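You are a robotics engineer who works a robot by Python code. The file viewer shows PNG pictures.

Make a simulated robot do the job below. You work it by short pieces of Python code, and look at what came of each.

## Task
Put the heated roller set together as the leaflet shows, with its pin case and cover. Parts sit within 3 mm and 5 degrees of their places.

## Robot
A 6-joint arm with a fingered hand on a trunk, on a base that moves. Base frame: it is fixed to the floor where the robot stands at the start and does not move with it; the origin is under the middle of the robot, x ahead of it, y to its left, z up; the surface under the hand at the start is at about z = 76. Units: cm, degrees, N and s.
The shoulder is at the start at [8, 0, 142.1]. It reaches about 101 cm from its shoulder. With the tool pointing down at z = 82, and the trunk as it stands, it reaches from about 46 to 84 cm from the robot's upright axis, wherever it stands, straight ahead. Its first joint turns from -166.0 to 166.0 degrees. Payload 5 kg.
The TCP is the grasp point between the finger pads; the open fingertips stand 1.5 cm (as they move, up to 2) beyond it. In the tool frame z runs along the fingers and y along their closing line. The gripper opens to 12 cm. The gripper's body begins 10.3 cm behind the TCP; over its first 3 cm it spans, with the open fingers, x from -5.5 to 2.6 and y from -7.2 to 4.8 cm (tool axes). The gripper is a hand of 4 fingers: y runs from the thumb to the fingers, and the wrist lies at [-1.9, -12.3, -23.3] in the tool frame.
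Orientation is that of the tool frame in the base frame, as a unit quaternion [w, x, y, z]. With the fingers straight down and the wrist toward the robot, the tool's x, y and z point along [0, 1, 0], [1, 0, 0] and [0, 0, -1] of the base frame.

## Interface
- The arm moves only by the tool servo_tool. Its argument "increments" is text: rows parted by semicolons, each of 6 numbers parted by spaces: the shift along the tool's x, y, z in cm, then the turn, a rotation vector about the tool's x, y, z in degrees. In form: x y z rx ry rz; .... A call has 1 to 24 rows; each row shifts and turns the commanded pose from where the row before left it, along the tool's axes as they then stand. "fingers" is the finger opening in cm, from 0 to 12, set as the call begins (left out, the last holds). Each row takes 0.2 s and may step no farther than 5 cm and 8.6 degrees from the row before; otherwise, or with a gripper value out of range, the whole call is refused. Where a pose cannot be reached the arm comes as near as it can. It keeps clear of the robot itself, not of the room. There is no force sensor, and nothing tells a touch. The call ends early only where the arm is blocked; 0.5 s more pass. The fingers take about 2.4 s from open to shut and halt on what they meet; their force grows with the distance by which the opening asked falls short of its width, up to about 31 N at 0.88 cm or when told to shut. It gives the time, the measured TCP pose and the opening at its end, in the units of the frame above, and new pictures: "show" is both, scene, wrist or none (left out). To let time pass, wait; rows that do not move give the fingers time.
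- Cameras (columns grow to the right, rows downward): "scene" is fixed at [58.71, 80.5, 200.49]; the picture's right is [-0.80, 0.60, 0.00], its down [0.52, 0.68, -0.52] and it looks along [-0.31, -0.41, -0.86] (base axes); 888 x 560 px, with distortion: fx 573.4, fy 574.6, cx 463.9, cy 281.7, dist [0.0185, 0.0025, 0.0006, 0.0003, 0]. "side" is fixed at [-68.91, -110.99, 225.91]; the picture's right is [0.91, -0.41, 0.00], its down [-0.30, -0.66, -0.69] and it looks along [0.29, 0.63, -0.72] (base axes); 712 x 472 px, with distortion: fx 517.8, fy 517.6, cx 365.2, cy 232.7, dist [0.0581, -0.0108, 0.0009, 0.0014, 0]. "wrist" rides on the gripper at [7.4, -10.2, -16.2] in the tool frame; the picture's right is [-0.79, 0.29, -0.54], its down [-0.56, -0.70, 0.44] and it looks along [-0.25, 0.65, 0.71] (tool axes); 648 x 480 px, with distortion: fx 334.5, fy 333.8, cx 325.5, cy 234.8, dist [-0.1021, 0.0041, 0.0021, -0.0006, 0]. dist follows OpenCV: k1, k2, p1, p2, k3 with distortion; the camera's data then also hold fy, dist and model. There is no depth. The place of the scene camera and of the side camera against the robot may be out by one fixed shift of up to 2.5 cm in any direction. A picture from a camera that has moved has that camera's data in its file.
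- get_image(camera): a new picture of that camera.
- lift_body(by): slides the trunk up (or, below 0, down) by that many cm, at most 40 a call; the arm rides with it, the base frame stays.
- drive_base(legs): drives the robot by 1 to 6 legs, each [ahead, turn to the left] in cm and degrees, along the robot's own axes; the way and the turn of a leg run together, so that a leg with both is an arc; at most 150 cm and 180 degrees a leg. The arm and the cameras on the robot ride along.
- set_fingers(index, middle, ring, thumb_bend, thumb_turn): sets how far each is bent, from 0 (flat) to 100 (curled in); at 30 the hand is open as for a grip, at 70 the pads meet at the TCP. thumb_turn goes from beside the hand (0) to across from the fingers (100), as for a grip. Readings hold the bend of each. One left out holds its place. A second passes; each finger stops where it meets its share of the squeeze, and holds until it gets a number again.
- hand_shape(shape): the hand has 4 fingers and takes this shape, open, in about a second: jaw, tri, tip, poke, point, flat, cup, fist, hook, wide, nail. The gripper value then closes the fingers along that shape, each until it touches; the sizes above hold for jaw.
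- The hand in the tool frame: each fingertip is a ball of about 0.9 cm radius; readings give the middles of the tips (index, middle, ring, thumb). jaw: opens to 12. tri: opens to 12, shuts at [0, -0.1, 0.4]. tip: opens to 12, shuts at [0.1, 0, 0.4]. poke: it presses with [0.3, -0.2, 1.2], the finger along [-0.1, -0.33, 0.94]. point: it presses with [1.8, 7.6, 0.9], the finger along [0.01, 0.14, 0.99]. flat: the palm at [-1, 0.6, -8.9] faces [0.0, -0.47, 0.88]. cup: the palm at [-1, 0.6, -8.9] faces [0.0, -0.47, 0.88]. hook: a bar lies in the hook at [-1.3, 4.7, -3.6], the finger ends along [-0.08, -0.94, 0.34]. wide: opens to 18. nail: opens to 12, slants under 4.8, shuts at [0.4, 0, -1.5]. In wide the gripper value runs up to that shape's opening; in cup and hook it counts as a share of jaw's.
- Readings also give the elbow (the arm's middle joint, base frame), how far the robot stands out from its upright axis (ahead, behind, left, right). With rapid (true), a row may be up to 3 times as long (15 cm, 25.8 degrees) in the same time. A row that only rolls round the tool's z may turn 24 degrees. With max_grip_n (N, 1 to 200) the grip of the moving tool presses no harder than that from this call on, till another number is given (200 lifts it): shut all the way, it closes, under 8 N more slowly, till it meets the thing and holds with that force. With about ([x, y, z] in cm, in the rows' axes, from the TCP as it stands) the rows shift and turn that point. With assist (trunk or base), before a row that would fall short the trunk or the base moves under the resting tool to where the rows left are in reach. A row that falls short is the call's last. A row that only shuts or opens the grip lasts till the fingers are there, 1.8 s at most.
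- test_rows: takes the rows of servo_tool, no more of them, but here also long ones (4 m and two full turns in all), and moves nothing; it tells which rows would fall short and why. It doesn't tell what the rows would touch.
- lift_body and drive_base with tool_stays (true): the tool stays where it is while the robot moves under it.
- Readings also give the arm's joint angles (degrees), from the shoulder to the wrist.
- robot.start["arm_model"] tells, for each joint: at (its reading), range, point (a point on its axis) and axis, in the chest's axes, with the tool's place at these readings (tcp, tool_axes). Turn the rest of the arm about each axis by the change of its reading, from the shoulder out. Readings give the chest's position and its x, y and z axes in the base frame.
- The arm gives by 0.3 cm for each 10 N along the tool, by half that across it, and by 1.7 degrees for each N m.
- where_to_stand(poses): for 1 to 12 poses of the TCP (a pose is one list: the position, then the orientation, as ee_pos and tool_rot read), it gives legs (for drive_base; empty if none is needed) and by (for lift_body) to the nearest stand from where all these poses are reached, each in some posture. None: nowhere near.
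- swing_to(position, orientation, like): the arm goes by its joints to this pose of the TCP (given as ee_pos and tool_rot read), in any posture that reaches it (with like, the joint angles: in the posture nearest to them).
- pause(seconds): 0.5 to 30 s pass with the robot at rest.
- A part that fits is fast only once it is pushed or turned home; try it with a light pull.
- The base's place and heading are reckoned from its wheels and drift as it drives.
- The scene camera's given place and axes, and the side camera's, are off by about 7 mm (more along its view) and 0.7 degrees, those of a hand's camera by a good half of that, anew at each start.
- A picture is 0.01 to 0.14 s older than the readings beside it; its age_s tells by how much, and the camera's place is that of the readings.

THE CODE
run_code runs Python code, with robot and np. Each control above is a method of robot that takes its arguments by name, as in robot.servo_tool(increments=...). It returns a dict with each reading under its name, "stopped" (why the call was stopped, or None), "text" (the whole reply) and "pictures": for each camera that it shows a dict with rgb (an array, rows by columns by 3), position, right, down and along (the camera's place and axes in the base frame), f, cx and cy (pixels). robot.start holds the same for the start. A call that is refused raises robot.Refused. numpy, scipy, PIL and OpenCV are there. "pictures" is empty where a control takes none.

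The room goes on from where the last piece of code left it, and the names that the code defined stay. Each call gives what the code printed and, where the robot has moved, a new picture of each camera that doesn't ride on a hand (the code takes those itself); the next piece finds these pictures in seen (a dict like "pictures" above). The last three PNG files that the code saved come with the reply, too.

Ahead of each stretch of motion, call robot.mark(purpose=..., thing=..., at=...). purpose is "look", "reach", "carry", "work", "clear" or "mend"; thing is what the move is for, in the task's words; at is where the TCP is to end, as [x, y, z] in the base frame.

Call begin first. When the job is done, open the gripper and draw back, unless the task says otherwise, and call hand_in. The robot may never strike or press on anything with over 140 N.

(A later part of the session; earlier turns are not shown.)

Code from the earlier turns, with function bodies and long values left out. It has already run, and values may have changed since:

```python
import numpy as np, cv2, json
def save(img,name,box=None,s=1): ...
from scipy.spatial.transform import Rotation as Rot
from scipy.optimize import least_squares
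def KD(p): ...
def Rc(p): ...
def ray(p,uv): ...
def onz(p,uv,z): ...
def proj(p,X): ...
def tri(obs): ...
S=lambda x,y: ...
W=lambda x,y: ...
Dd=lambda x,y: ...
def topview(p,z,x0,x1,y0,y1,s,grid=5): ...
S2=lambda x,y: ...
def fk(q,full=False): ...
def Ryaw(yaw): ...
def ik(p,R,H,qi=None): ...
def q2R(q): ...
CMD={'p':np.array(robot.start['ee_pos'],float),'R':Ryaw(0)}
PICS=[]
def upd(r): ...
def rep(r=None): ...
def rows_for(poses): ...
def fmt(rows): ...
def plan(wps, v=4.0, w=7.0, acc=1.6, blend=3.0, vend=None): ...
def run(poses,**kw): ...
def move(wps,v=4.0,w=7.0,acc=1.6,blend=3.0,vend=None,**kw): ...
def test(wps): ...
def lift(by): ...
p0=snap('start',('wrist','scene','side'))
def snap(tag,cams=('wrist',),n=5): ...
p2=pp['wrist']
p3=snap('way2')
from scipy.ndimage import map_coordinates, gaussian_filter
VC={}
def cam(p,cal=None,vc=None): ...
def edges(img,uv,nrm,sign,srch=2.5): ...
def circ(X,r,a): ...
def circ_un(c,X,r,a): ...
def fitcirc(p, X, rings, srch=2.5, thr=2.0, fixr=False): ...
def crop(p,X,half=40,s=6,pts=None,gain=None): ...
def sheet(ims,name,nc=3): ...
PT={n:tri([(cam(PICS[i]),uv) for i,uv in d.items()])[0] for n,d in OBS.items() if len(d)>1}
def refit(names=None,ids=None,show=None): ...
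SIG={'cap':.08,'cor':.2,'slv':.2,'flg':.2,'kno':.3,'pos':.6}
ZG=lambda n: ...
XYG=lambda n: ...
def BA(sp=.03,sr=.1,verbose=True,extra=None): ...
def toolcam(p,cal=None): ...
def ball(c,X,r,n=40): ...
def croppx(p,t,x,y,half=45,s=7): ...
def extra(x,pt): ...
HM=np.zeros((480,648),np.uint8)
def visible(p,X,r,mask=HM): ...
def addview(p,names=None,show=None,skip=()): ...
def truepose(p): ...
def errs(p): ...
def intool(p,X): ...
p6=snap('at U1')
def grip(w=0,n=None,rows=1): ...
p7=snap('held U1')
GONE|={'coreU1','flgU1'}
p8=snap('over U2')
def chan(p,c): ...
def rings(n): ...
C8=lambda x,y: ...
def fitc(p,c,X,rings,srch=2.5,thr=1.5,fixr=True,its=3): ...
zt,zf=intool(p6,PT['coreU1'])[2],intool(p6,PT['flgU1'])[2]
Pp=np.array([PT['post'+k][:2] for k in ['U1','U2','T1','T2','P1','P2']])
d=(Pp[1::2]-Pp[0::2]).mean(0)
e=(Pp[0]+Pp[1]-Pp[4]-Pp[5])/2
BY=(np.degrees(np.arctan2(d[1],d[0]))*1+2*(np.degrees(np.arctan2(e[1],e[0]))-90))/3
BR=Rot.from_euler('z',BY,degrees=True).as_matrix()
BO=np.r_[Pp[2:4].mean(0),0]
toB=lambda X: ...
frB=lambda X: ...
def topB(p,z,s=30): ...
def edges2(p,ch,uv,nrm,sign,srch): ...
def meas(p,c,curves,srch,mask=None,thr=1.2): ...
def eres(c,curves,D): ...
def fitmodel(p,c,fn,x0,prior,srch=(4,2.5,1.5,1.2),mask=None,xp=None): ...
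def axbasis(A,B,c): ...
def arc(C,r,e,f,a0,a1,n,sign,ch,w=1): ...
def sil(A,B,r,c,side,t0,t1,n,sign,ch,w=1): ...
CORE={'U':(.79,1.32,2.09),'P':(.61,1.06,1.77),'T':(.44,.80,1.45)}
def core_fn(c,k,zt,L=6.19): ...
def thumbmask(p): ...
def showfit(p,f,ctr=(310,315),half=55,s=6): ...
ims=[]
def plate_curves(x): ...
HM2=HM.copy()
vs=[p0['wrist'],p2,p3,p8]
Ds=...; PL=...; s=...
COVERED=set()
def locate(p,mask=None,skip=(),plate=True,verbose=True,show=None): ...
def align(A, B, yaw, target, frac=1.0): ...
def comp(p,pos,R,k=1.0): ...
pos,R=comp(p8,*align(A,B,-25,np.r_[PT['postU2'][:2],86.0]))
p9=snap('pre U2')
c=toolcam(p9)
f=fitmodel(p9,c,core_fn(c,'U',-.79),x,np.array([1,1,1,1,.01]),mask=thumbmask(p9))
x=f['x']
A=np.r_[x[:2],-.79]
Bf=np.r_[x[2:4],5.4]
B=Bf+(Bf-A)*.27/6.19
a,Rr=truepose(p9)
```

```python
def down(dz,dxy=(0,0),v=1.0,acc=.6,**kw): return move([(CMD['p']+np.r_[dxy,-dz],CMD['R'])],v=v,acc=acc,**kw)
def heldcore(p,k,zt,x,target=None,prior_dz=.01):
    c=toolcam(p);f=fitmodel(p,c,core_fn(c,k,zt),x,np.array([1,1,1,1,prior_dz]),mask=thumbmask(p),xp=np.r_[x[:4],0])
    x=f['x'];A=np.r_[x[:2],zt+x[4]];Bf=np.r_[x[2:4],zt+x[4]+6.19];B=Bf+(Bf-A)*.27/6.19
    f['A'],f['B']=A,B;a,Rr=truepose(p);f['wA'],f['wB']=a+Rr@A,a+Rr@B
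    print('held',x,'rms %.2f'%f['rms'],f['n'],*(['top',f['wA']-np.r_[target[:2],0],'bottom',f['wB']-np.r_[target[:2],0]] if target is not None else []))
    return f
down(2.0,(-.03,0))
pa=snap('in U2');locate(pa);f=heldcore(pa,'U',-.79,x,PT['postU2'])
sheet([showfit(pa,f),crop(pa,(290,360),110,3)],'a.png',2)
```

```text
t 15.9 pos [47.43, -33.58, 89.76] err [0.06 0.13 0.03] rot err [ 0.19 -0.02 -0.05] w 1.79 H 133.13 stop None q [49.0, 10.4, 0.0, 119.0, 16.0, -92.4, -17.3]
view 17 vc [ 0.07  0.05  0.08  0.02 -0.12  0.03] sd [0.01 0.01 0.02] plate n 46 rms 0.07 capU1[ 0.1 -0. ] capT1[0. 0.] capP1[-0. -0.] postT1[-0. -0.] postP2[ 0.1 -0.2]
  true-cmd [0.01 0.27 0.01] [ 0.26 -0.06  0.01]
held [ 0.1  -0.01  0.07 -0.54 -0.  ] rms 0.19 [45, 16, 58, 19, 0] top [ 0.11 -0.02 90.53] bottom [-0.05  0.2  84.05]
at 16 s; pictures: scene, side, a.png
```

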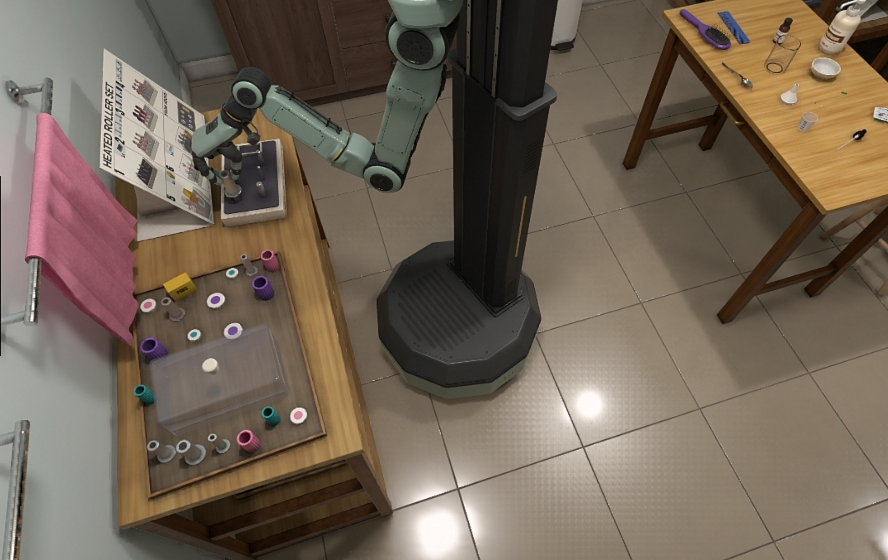

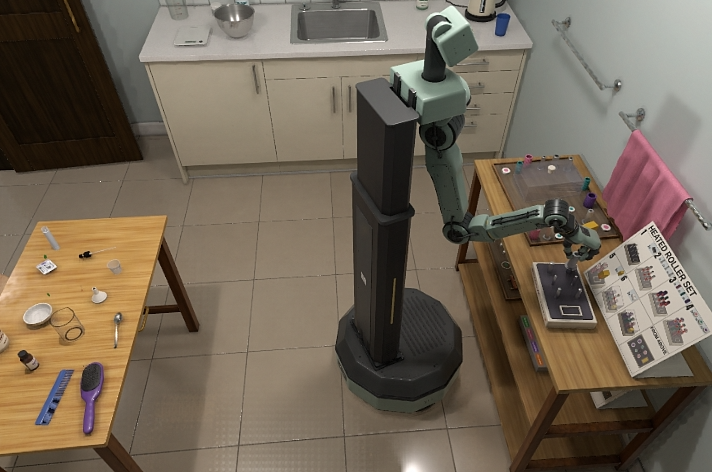

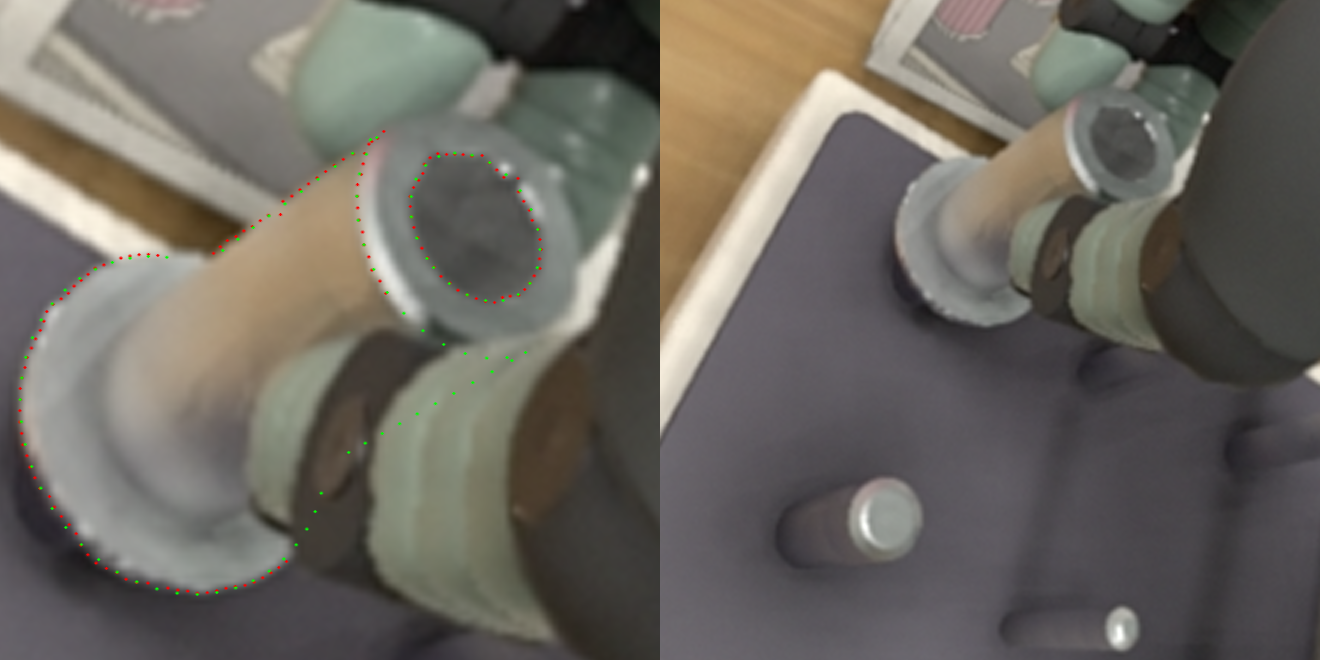

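```python
def core_fn(c,k,zt,L=6.19,tf=.27):
    rb,ro,rf=CORE[k]
    def fn(x):
        A=np.r_[x[:2],zt+x[4]];B=np.r_[x[2:4],zt+L+x[4]];u,e,f=axbasis(A,B,c)
        return [arc(A,rb,e,f,0,352,45,1,'log'),arc(A+.15*u,ro,e,f,-80,80,30,-1,'log',.8),arc(B+tf*u,rf,e,f,-80,80,45,0,'rgb'),arc(B,rf,e,f,85,125,12,0,'rgb'),arc(B,rf,e,f,-125,-85,12,0,'rgb'),sil(A,B,ro,c,1,.08,.6,20,0,'rgb',.6),sil(A,B,ro,c,-1,.08,.6,20,0,'rgb',.6)]
    return fn
for p in (p8,p9,pa): f=heldcore(p,'U',-.79,f['x'],PT['postU2'])
down(3.7,(-.08,-.03),v=1.4,acc=.7)
pa=snap('seat U2');locate(pa);f=heldcore(pa,'U',-.79,f['x'],PT['postU2'])
sheet([showfit(pa,f),crop(pa,(290,360),110,3)],'a.png',2)
```

```text
held [ 0.09 -0.01 -0.11 -0.27  0.  ] rms 0.19 [36, 14, 35, 12, 4, 14, 0] top [ 0.1   0.4  97.74] bottom [-0.23  0.36 91.28]
held [ 0.1  -0.03 -0.06 -0.25  0.  ] rms 0.17 [43, 16, 41, 9, 2, 20, 0] top [ 0.06 -0.09 92.57] bottom [ 0.12 -0.14 86.1 ]
held [ 0.1   0.   -0.02 -0.42  0.  ] rms 0.20 [45, 16, 44, 9, 3, 20, 0] top [ 0.12 -0.03 90.53] bottom [ 0.03  0.06 84.05]
t 17.4 pos [47.13, -33.47, 86.22] err [-0.16  0.27  0.19] rot err [ 0.15 -0.18  0.11] w 1.72 H 133.13 stop None q [49.2, 7.7, 0.0, 115.8, 16.2, -86.6, -19.1]
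view 18 vc [-0.02  0.04  0.08  0.15 -0.1   0.08] sd [0.01 0.01 0.02] plate n 46 rms 0.09 capU1[0. 0.] capT1[ 0.1 -0.1] capP1[-0.1 -0. ]
  true-cmd [-0.01  0.3   0.21] [ 0.24 -0.23  0.05]
held [ 0.13  0.06 -0.12 -0.23  0.  ] rms 0.25 [25, 16, 45, 12, 1, 19, 0] top [ 0.08 -0.01 87.03] bottom [ 0.07 -0.12 80.56]
at 17 s; pictures: scene, side, a.png
```

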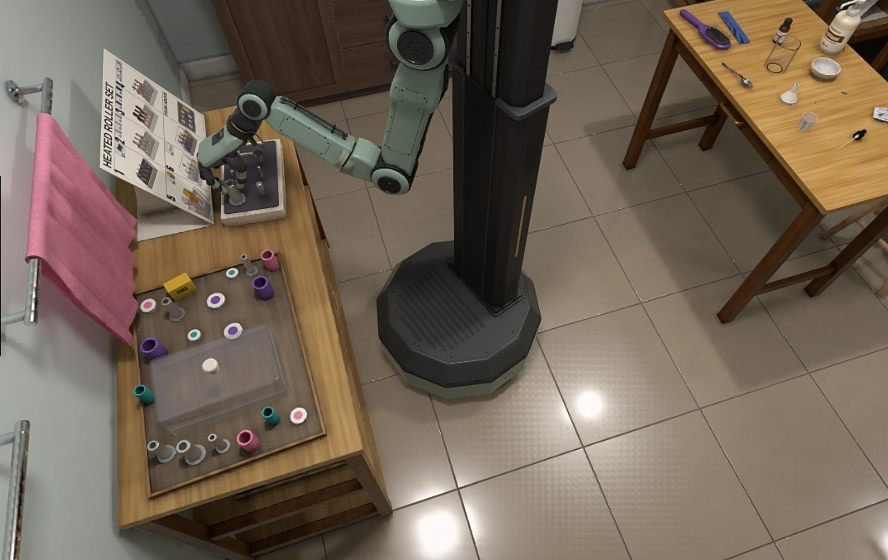

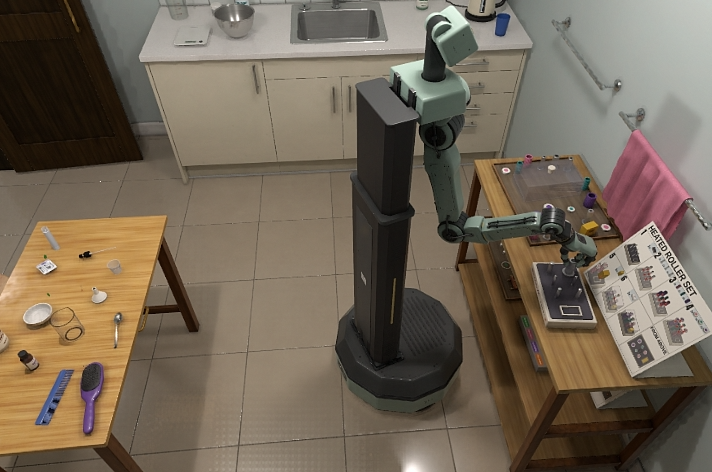

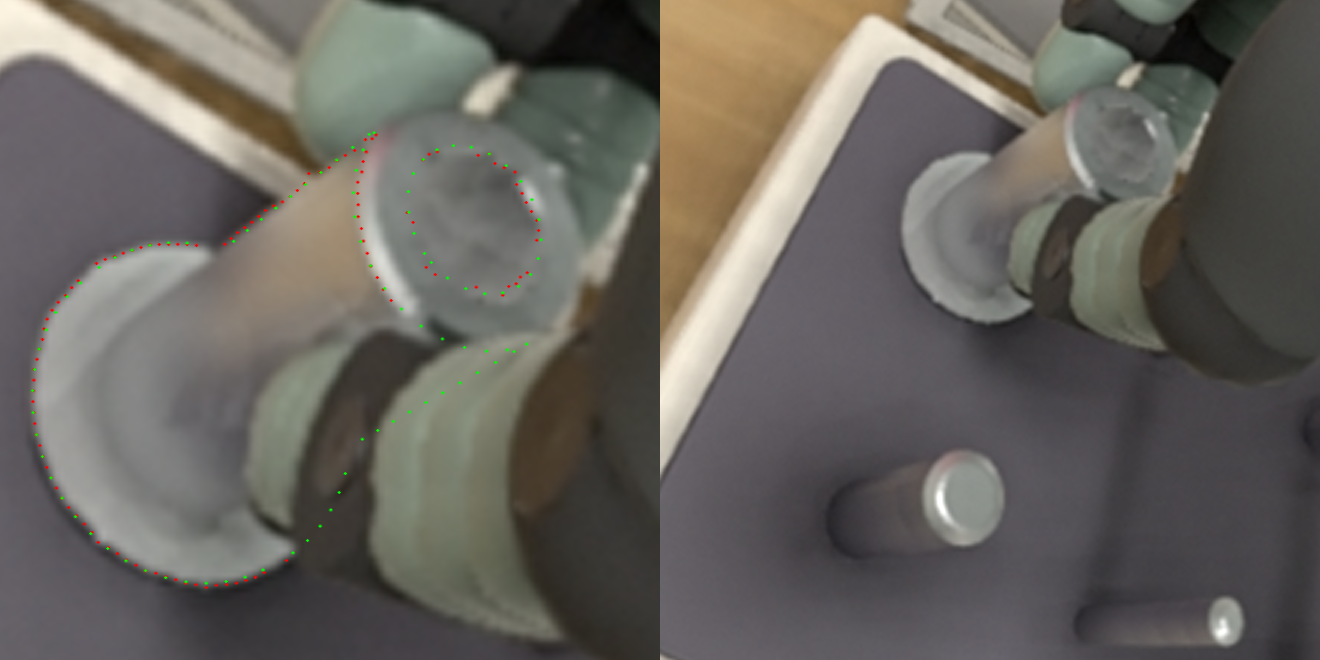

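```python
def tidy(p,X): return np.round(X,1).tolist()
def release_to(w,wps,thing,nxt,at,rise=3.5,w2=None,**kw):
    robot.mark(purpose='clear',thing=thing,at=tidy(0,CMD['p']+[0,0,rise]))
    r=upd(robot.servo_tool(increments='0 0 0 0 0 0',fingers=w));print('open',r['gripper_width'],r['time_s'])
    q=snap('released '+thing)
    robot.mark(purpose='reach',thing=nxt,at=tidy(0,at))
    if w2 is not None: kw['fingers']=w2
    move([(CMD['p']+[0,0,rise],CMD['R'])]+wps,**kw)
    return q
def grasp_pose(n,yaw,off,z):
    R=Ryaw(yaw);g=PT[n]-R@np.r_[off,0];g[2]=z;return g
g=grasp_pose('coreT1',20,(.08,.05),82.45)
q=release_to(3.6,[((50,-25,92),-8),(g+[0,0,7],17),(g+[0,0,2.8],20)],'large roller core','small roller core',g,rise=4.5,blend=4)
locate(q);f=heldcore(q,'U',-.79,f['x'],PT['postU2'])
pb=snap('above T1');locate(pb)
sheet([showfit(q,f),crop(pb,(310,330),110,3)],'a.png',2)
```

```text
open 3.6 18.7
t 21.3 pos [54.48, -13.79, 85.32] err [0.19 0.14 0.07] rot err [0.16 0.03 0.11] w 3.61 H 133.13 stop None q [29.2, 8.8, 0.0, 113.8, 27.3, -95.9, -39.9]
view 19 vc [-0.02  0.12 -0.11  0.15 -0.15 -0.05] sd [0.01 0.01 0.01] plate n 46 rms 0.08 capU1[ 0.1 -0. ] capT1[ 0.1 -0. ] capP1[-0.1 -0.1] postT1[-0.1 -0.1] postP2[ 0.2 -0.5]
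  true-cmd [-0.06  0.21  0.07] [ 0.2  -0.17  0.  ]
held [ 0.18  0.14 -0.03 -0.17 -0.  ] rms 0.26 [41, 21, 42, 12, 0, 19, 2] top [ 0.13 -0.1  86.9 ] bottom [ 0.11 -0.16 80.42]
view 20 vc [-0.06  0.02  0.06  0.01 -0.01  0.03] sd [0.02 0.01 0.04] plate n 0 rms 0.00 capU2[-0. -0.] capT2[ 0.  -0.1] slvU1[-0.1 -0. ] slvP1[0.1 0.1] slvT1[0.  0.2]
  true-cmd [ 0.15  0.13 -0.07] [0.17 0.15 0.1 ]
at 21 s; pictures: scene, side, a.png
```

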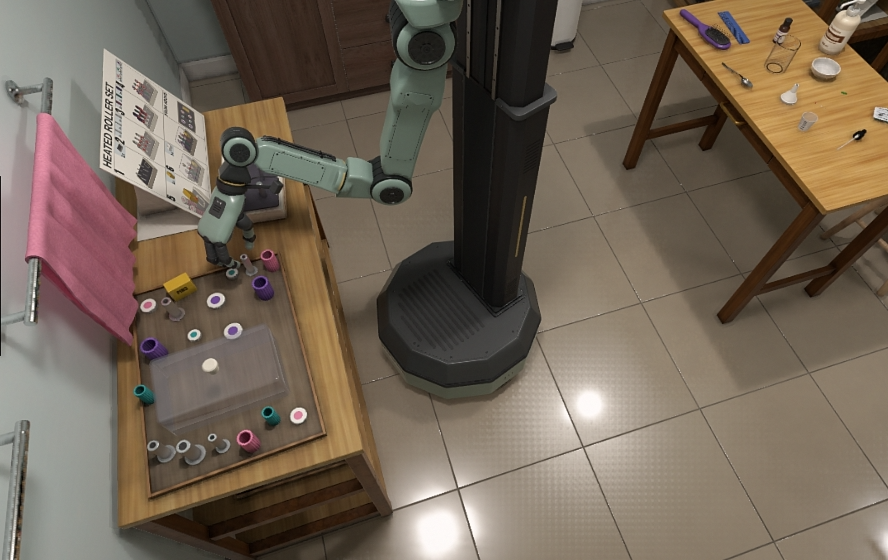

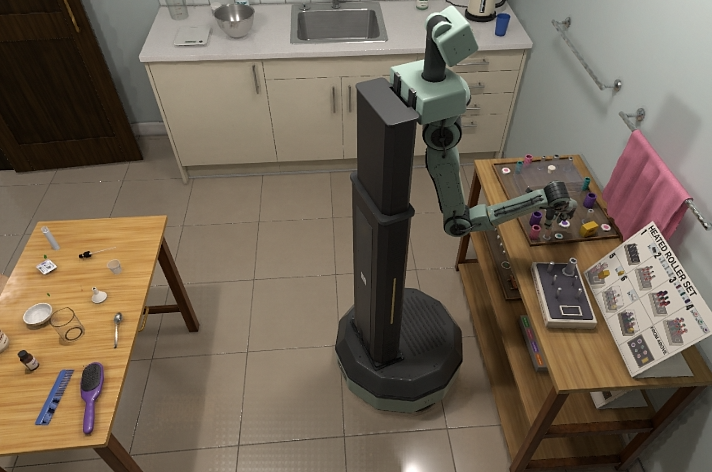

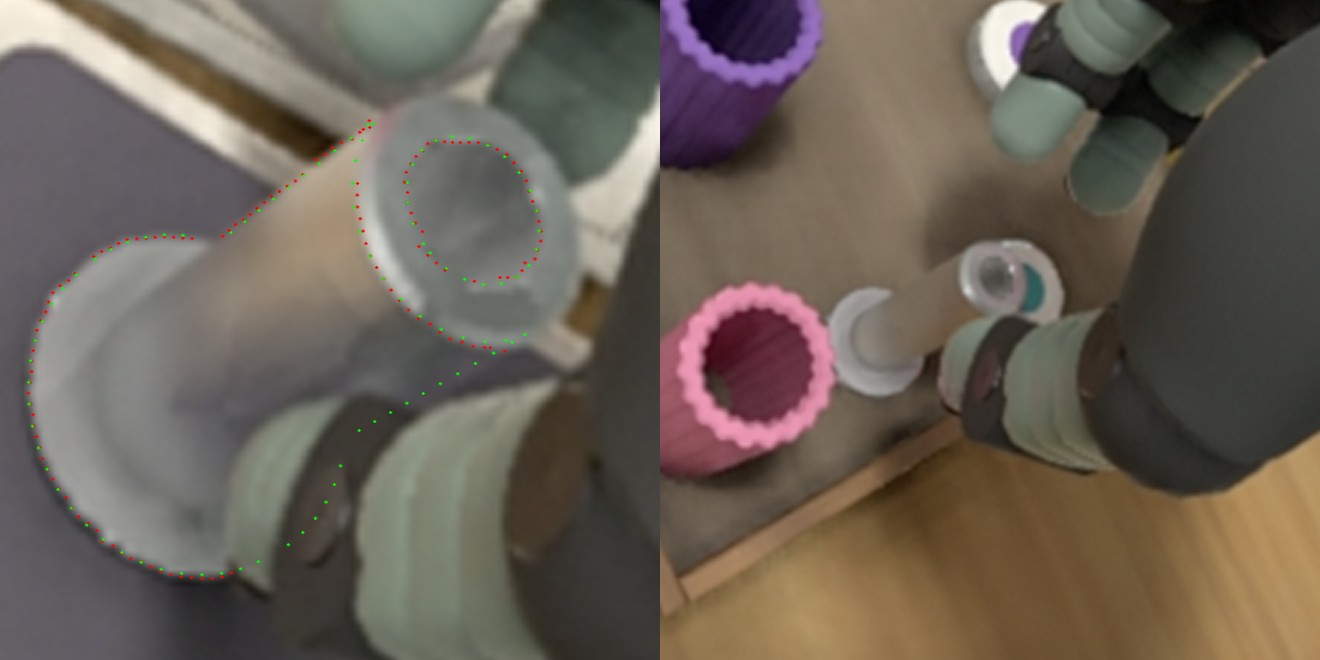

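```python
TF=.4;LB=6.72
_core_fn=core_fn
def heldcore(p,k,zt,x,target=None,prior_dz=.01,tf=None):
    c=toolcam(p);f=fitmodel(p,c,core_fn(c,k,zt,tf=TF if tf is None else tf),x,np.array([1,1,1,1,prior_dz]),mask=thumbmask(p),xp=np.r_[x[:4],0])
    x=f['x'];A=np.r_[x[:2],zt+x[4]];Bf=np.r_[x[2:4],zt+x[4]+6.19];B=A+(Bf-A)*LB/6.19
    f['A'],f['B']=A,B;a,Rr=truepose(p);f['wA'],f['wB']=a+Rr@A,a+Rr@B
    print('held',x,'rms %.2f'%f['rms'],f['n'],*(['top',f['wA']-np.r_[target[:2],0],'bottom',f['wB']-np.r_[target[:2],0]] if target is not None else []))
    return f
H_={}
def take(p,n,g,yaw,force=7):
    pos,R=comp(p,g,Ryaw(yaw))
    move([(pos,R)],v=1.6,acc=.8,blend=1)
    a=snap('at '+n);locate(a,skip=[n],plate=False);t=intool(a,PT[n]);print('in tool',t)
    H_['pre']=a;H_['zt']=t[2];H_['t']=t
    if np.abs(t[:2]).max()>.45: raise Exception('off centre')
    grip(0,force);GONE.add(n);GONE.add(n.replace('core','flg'))
    H_['held']=snap('held '+n);VC[H_['held']['id']]=VC[a['id']]
    return H_['held']
h=take(pb,'coreT1',g,20)
f0=heldcore(H_['pre'],'T',H_['zt'],np.r_[H_['t'][:2],H_['t'][:2],0],tf=0)
f=heldcore(h,'T',H_['zt'],f0['x'],tf=0)
sheet([showfit(H_['pre'],f0),showfit(h,f)],'a.png',2)
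```

```text
t 22.5 pos [54.12, -13.95, 82.49] err [-0.02  0.11 -0.03] rot err [ 0.13 -0.1   0.15] w 3.61 H 133.13 stop None q [29.6, 6.7, 0.0, 111.3, 27.3, -91.4, -42.4]
view 21 vc [-0.02  0.02 -0.06  0.01  0.08 -0.06] sd [0.04 0.02 0.06] plate n 0 rms 0.00 capU2[-0.  -0.1] capT2[ 0.1 -0. ] slvU1[-0.   0.1] slvU2[-0.2  0.2] slvT1[-0.   0.1]
  true-cmd [ 0.03  0.1  -0.11] [-0.01 -0.1   0.12]
in tool [ 0.06  0.18 -0.85]
t 24.4 pos [54.1, -13.95, 82.54] err [-0.04  0.11  0.02] rot err [ 0.13 -0.1   0.15] w 0.4 H 133.13 stop None q [29.6, 6.7, 0.0, 111.3, 27.3, -91.5, -42.4]
[[1.17, 0.9, 0.62], [-1.1, 1.09, 0.56], [-3.26, -0.8, -7.0], [-0.09, -1.59, 0.42]]
held [0.08 0.19 0.13 0.12 0.  ] rms 0.28 [44, 26, 33, 12, 0, 20, 7]
held [ 0.02  0.12 -0.03  0.05 -0.  ] rms 0.25 [34, 13, 35, 12, 8, 11, 0]
at 24 s; pictures: scene, side, a.png
```

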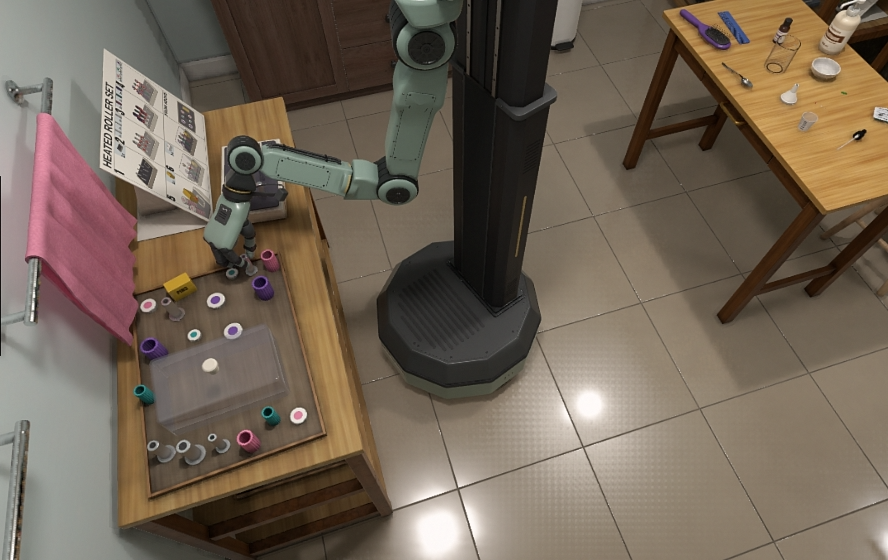

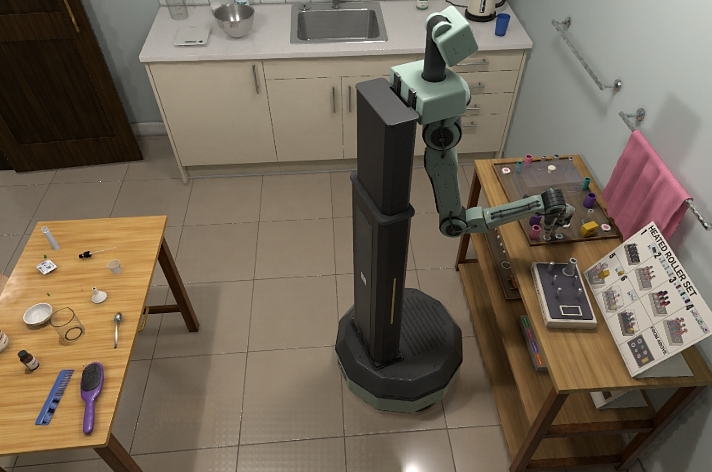

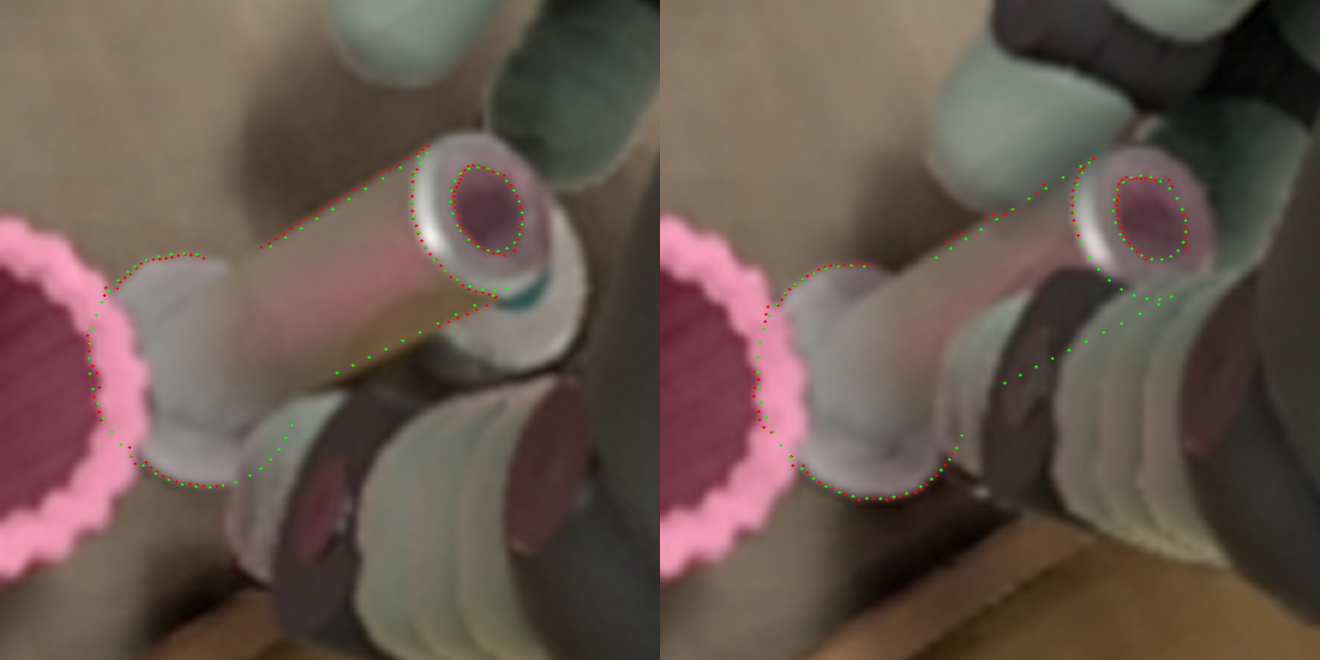

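```python
def carry_to(tgt,yaw,z,thing,zend,via=None,up=8,**kw):
    robot.mark(purpose='carry',thing=thing,at=tidy(0,np.r_[tgt[:2],zend]))
    c=CMD['p'].copy();y0=np.degrees(np.arctan2(CMD['R'][1,1],CMD['R'][0,1]))
    w=[(c+[0,0,up],CMD['R'])]+(via or [])+[(np.r_[tgt[:2],z[0]],yaw),(np.r_[tgt[:2],z[1]],yaw)]
    move(w,blend=kw.pop('blend',4),**kw)
def check(k,post,x,tag='pre'):
    p=snap(tag+' '+post);COVERED.add(post);locate(p);f=heldcore(p,k,H_['zt'],x,PT[post])
    return p,f
carry_to(PT['postT2']+[.1,-.25,0],-25,(95.5,93.2),'small roller core',86.2,via=[((50.5,-26,95.5),-5)],up=9)
p,f=check('T','postT2',f['x'])
sheet([showfit(p,f),crop(p,(290,360),110,3)],'a.png',2)
```

```text
t 27.3 pos [45.03, -38.66, 93.3] err [0.17 0.14 0.1 ] rot err [-0.22  0.13 -0.07] w 0.56 H 133.13 stop None q [54.6, 17.8, 0.0, 116.8, 17.4, -100.7, -21.0]
view 23 vc [ 0.07  0.03 -0.07  0.07  0.    0.09] sd [0.01 0.02 0.03] plate n 60 rms 0.08 capP1[-0. -0.] coreP1[ 0.1 -0. ] postU1[-0.1 -0.4] postT1[0.1 0. ] postP1[ 0.2 -0.2]
  true-cmd [0.03 0.28 0.16] [-0.22 -0.06 -0.06]
held [ 0.    0.23 -0.17  0.1  -0.  ] rms 0.23 [33, 11, 40, 12, 8, 15, 0] top [ 0.34 -0.06 94.21] bottom [ 0.14 -0.2  87.49]
at 27 s; pictures: scene, side, a.png
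```

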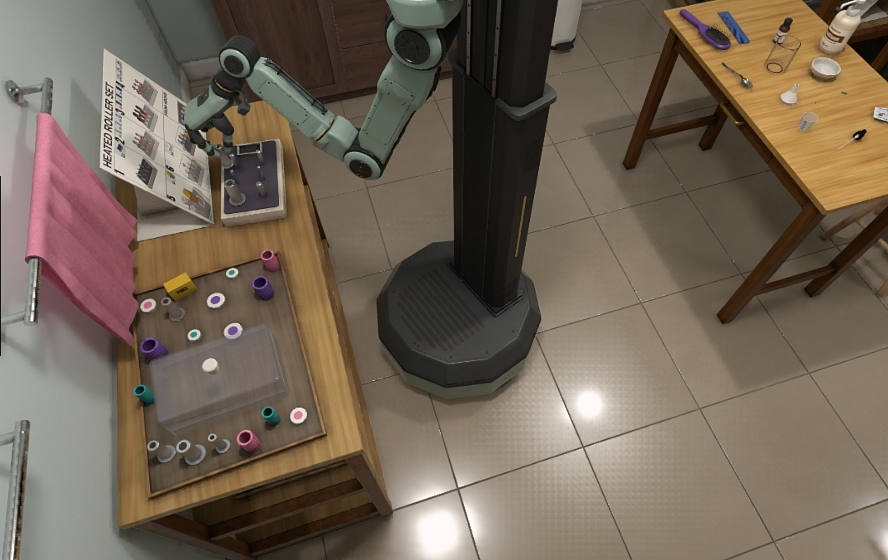

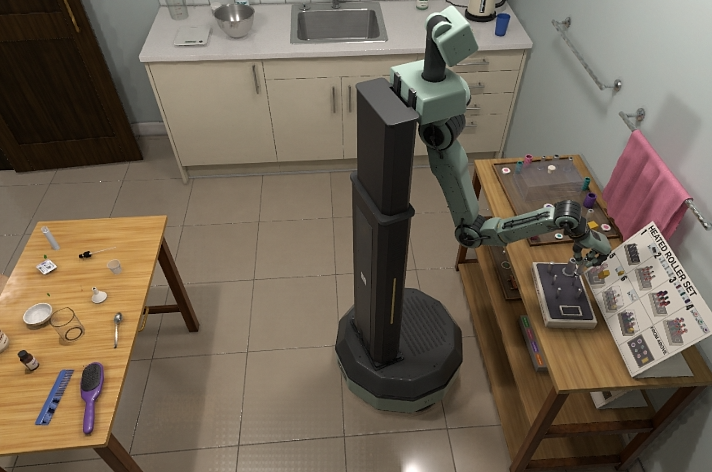

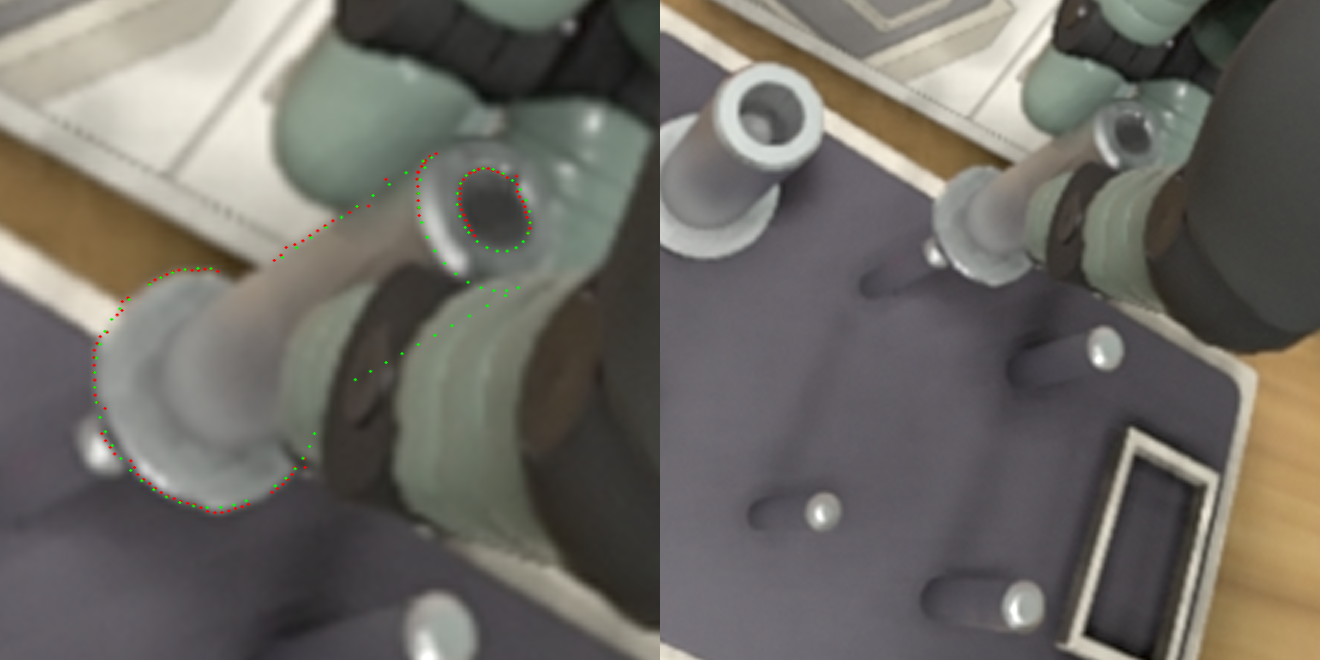

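```python
_chan2=chan
def chan(p,c):
    if c=='lB':
        o=PICS[p['id']]
        if 'ch_lB' not in o: o['ch_lB']=40*np.log(np.maximum(o['f32'][...,2],8))
        return o['ch_lB']
    return _chan2(p,c)
def core_fn(c,k,zt,L=6.19,tf=0):
    rb,ro,rf=CORE[k]
    def fn(x):
        A=np.r_[x[:2],zt+x[4]];B=np.r_[x[2:4],zt+L+x[4]];u,e,f=axbasis(A,B,c)
        return [arc(A,rb,e,f,0,352,45,1,'log'),arc(A+.15*u,ro,e,f,-80,80,30,-1,'log',.8),arc(B,rf,e,f,-130,130,75,-1,'lB'),sil(A,B,ro,c,1,.08,.6,20,0,'rgb',.6),sil(A,B,ro,c,-1,.08,.6,20,0,'rgb',.6)]
    return fn
ims=[]
for i in (16,17,18,19):
    ff=heldcore(PICS[i],'U',-.79,[.1,0,0,-.3,0],PT['postU2']);ims.append(showfit(PICS[i],ff,(292,328),36,9))
f=heldcore(p,'T',H_['zt'],f['x'],PT['postT2']);ims.append(showfit(p,f,(292,328),36,9));ims.append(crop(p,(292,328),36,9))
sheet(ims,'a.png',3)
ff=fitcirc(p,np.r_[PT['postU2'][:2],87.0],[(.79,1,'L',None),(1.28,-1,'L',None)]);print(ff['X']-PT['postU2'],ff['r'])
```

```text
held [ 0.11 -0.04  0.02 -0.36  0.  ] rms 0.18 [43, 16, 57, 19, 0] top [ 0.05 -0.08 92.57] bottom [ 0.05 -0.01 85.84]
held [ 0.1  -0.01  0.06 -0.55  0.  ] rms 0.22 [45, 16, 56, 19, 0] top [ 0.11 -0.02 90.53] bottom [-0.06  0.2  83.79]
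held [ 0.14  0.03 -0.03 -0.34 -0.  ] rms 0.23 [25, 16, 63, 18, 0] top [ 0.05  0.   87.04] bottom [-0.    0.02 80.3 ]
held [ 0.32 -0.08  0.12 -0.41 -0.31] rms 0.17 [40, 25, 58, 20, 2] top [-0.02  0.12 87.2 ] bottom [-0.06  0.08 80.47]
held [ 0.01  0.22 -0.07 -0.07 -0.  ] rms 0.28 [32, 12, 62, 14, 0] top [ 0.34 -0.05 94.21] bottom [ 0.02 -0.02 87.49]
[ 0.06 -0.05  1.7 ] [0.81 1.26]
at 27 s; pictures: a.png
```

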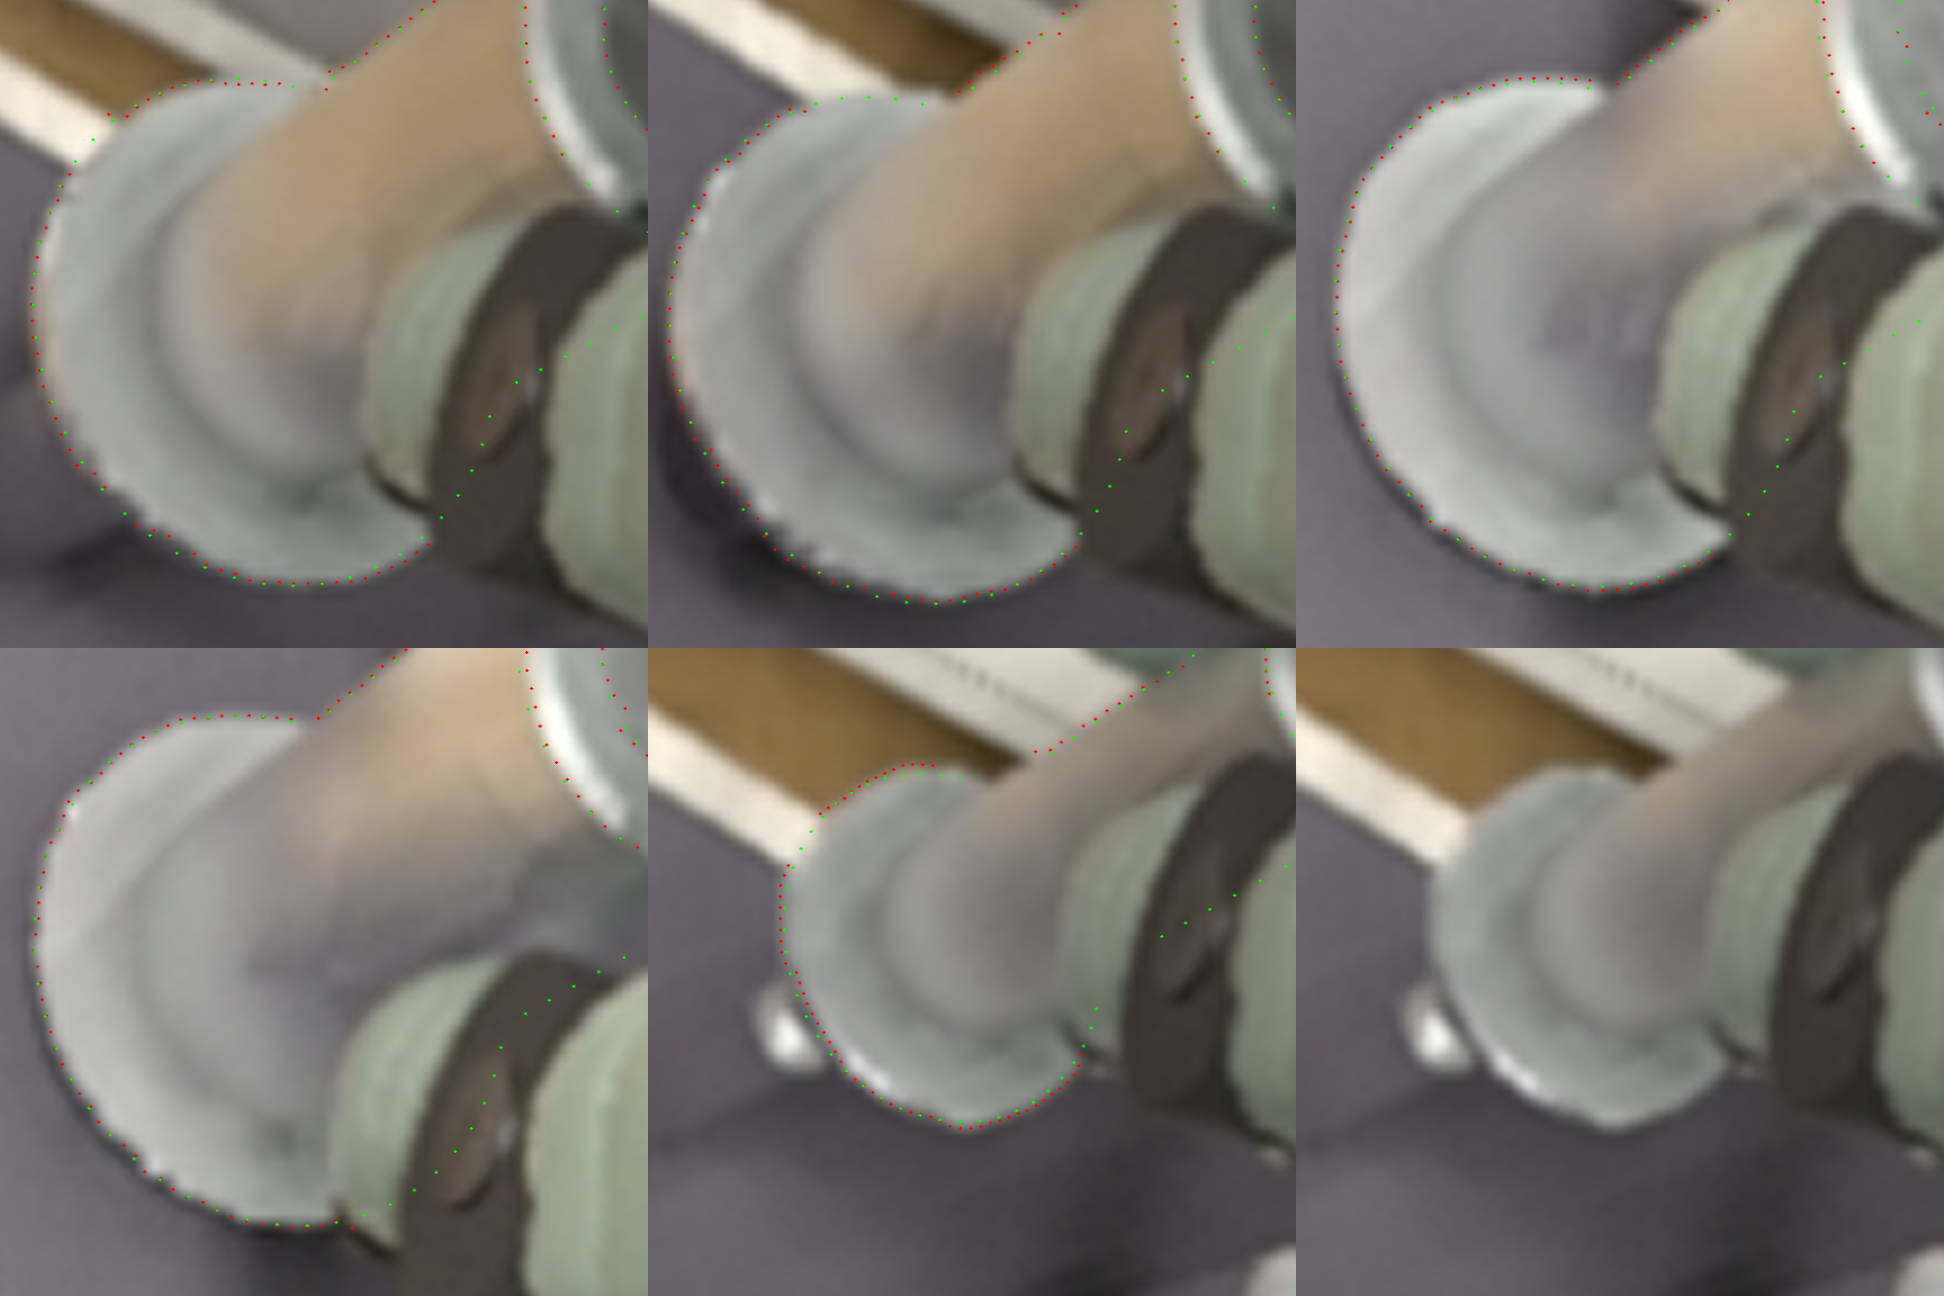

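```python
def core_fn(c,k,zt,L=6.19,tf=0):
    rb,ro,rf=CORE[k]
    def fn(x):
        A=np.r_[x[:2],zt];B=np.r_[x[2:4],zt+L];u,e,f=axbasis(A,B,c)
        return [arc(A,rb,e,f,0,352,45,1,'log'),arc(A+.15*u,ro,e,f,-80,80,30,-1,'log',.8),arc(B+.08*u,rf+.01,e,f,-130,130,75,-1,'B'),sil(A,B,ro,c,1,.08,.6,20,0,'rgb',.6),sil(A,B,ro,c,-1,.08,.6,20,0,'rgb',.6)]
    return fn
LB=6.8
for i in (17,18): ff=heldcore(PICS[i],'U',-.79,[.1,0,0,-.3,0],PT['postU2'])
f=heldcore(p,'T',H_['zt'],f['x'],PT['postT2'])
def hover(p,f,tgt,z,yaw,frac=1.0):
    pos,R=comp(p,*align(f['A'],f['B'],yaw,np.r_[tgt[:2],z],frac))
    move([(pos,R)],v=1.5,acc=.8)
hover(p,f,PT['postT2'],85.9,-25)
p,f=check('T','postT2',f['x'])
sheet([showfit(p,f),crop(p,(290,360),110,3)],'a.png',2)
```

```text
held [ 0.1   0.   -0.02 -0.41  0.  ] rms 0.21 [45, 16, 57, 19, 0] top [ 0.12 -0.03 90.53] bottom [ 0.03  0.06 83.71]
held [ 0.14  0.04 -0.08 -0.28  0.  ] rms 0.18 [26, 16, 63, 18, 0] top [ 0.07 -0.   87.03] bottom [ 0.04 -0.06 80.22]
held [ 0.    0.22 -0.14  0.02  0.  ] rms 0.20 [33, 11, 62, 14, 0] top [ 0.34 -0.06 94.21] bottom [ 0.07 -0.13 87.41]
t 28.1 pos [44.63, -38.56, 91.82] err [0.07 0.17 0.13] rot err [-0.2   0.03 -0.13] w 0.56 H 133.13 stop None q [56.1, 15.5, 0.0, 116.2, 19.9, -97.3, -21.9]
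view 24 vc [ 0.04  0.21  0.03  0.1  -0.    0.1 ] sd [0.01 0.02 0.03] plate n 56 rms 0.06 capP1[ 0. -0.] postU1[-0.2 -0.3] postT1[ 0.1 -0.1] postP1[ 0.3 -0.4]
  true-cmd [-0.04  0.21  0.1 ] [-0.07  0.07 -0.07]
held [ 0.    0.22 -0.13  0.02  0.  ] rms 0.22 [32, 11, 62, 13, 0] top [-0.07 -0.07 92.64] bottom [-0.09 -0.04 85.84]
at 28 s; pictures: scene, side, a.png
```

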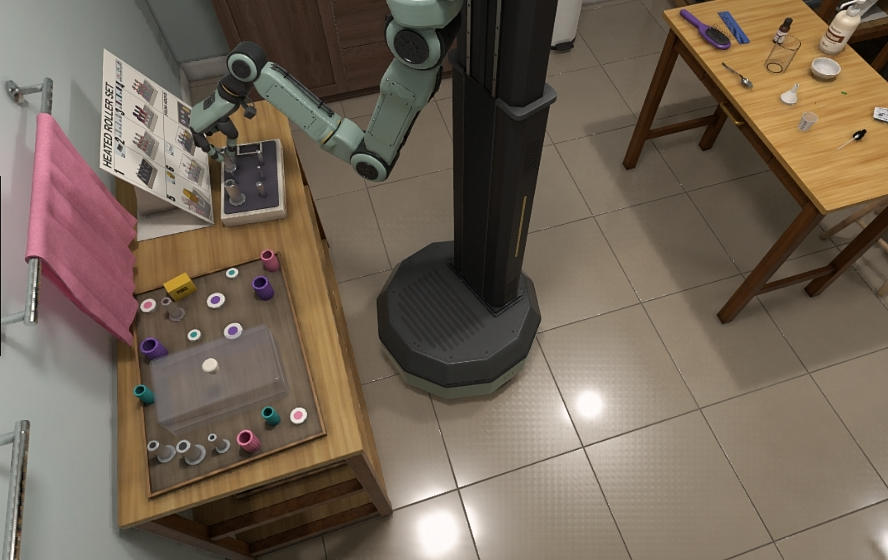

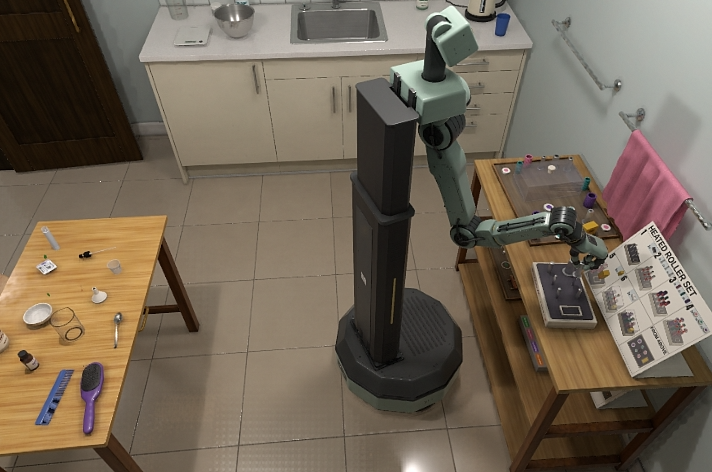

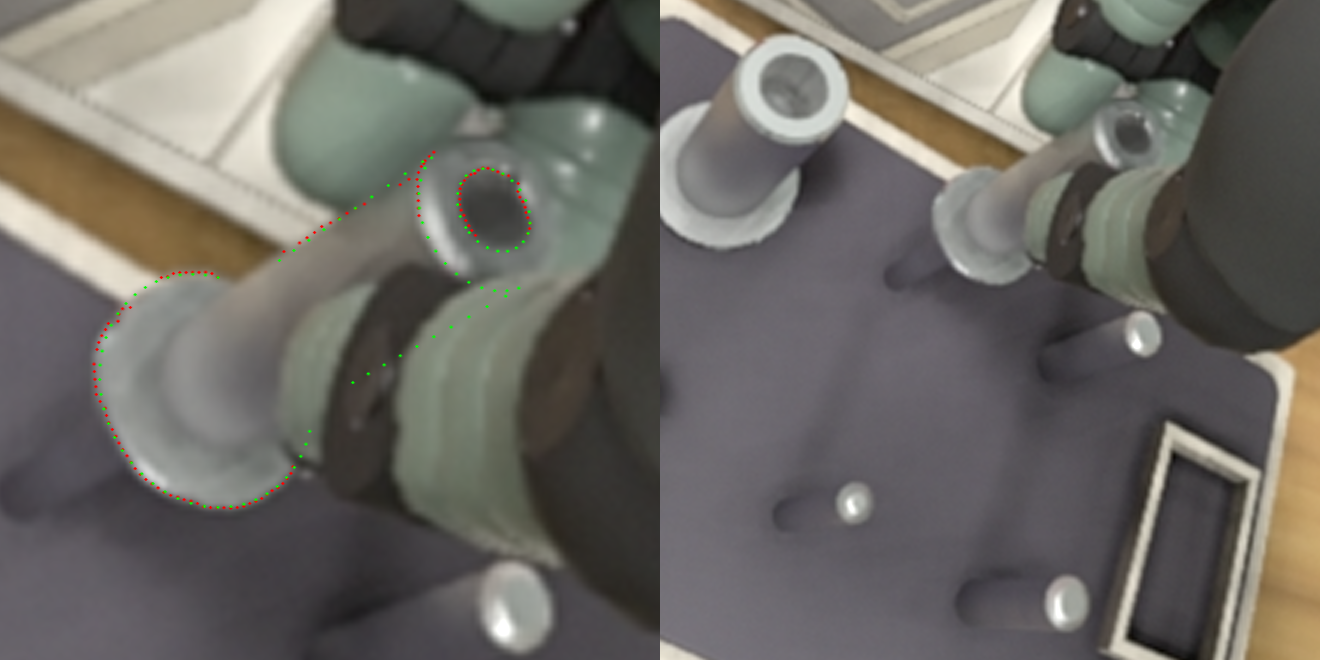

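```python
def insert(p,f,k,post,zseat,chk,d1=1.7):
    e=PT[post][:2]-f['wB'][:2];c=CMD['p'].copy();Rr=CMD['R']
    run([(c+np.r_[e,-.1],Rr),(c+np.r_[e,-.4],Rr),(c+np.r_[e,-.8],Rr),(c+np.r_[e,-1.25],Rr),(c+np.r_[e,-d1],Rr)])
    p2,f2=chk(k,post,f['x'],'in')
    if np.linalg.norm(f2['x'][:2]-f['x'][:2])>.22 or np.linalg.norm(f2['wB'][:2]-PT[post][:2])>.28 or f2['rms']>.45:
        sheet([showfit(p,f),showfit(p2,f2)],'a.png',2);raise Exception('not entered?')
    e=PT[post][:2]-f2['wA'][:2]
    down(f2['wB'][2]-zseat,np.clip(e*.7,-.15,.15),v=1.4,acc=.7)
    p3,f3=chk(k,post,f2['x'],'seat')
    sheet([showfit(p2,f2),showfit(p3,f3),crop(p3,(290,360),110,3)],'a.png',3)
    return p3,f3
p,f=insert(p,f,'T','postT2',80.3,check)
```

```text
t 29.5 pos [44.63, -38.58, 90.08] err [-0.01  0.11  0.09] rot err [-0.2   0.03 -0.13] w 0.56 H 133.13 stop None q [55.9, 14.3, 0.0, 114.5, 19.7, -94.5, -22.7]
view 25 vc [-0.06  0.11  0.03  0.04 -0.1   0.08] sd [0.01 0.02 0.03] plate n 55 rms 0.07 capP1[ 0.  -0.1] postT1[ 0.  -0.1]
  true-cmd [0.1  0.16 0.01] [-0.08  0.04 -0.06]
held [ 0.01  0.24 -0.13 -0.12  0.  ] rms 0.17 [34, 12, 64, 9, 0] top [ 0.17 -0.08 90.86] bottom [ 0.01  0.01 84.05]
t 31.0 pos [44.61, -38.58, 86.3] err [0.09 0.05 0.06] rot err [-0.2   0.03 -0.13] w 0.56 H 133.13 stop None q [56.0, 11.4, 0.0, 111.4, 19.7, -88.8, -24.7]
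view 26 vc [ 0.03  0.16  0.02  0.06 -0.05  0.01] sd [0.01 0.01 0.02] plate n 60 rms 0.09 capP1[ 0.  -0.1] postT1[ 0.1 -0. ] postP1[ 0.2 -0.3]
  true-cmd [0.1  0.21 0.01] [-0.05  0.03 -0.07]
held [-0.01  0.24 -0.17  0.01  0.  ] rms 0.16 [33, 11, 69, 7, 0] top [ 0.04  0.01 87.11] bottom [-0.    0.03 80.31]
at 31 s; pictures: scene, side, a.png
```

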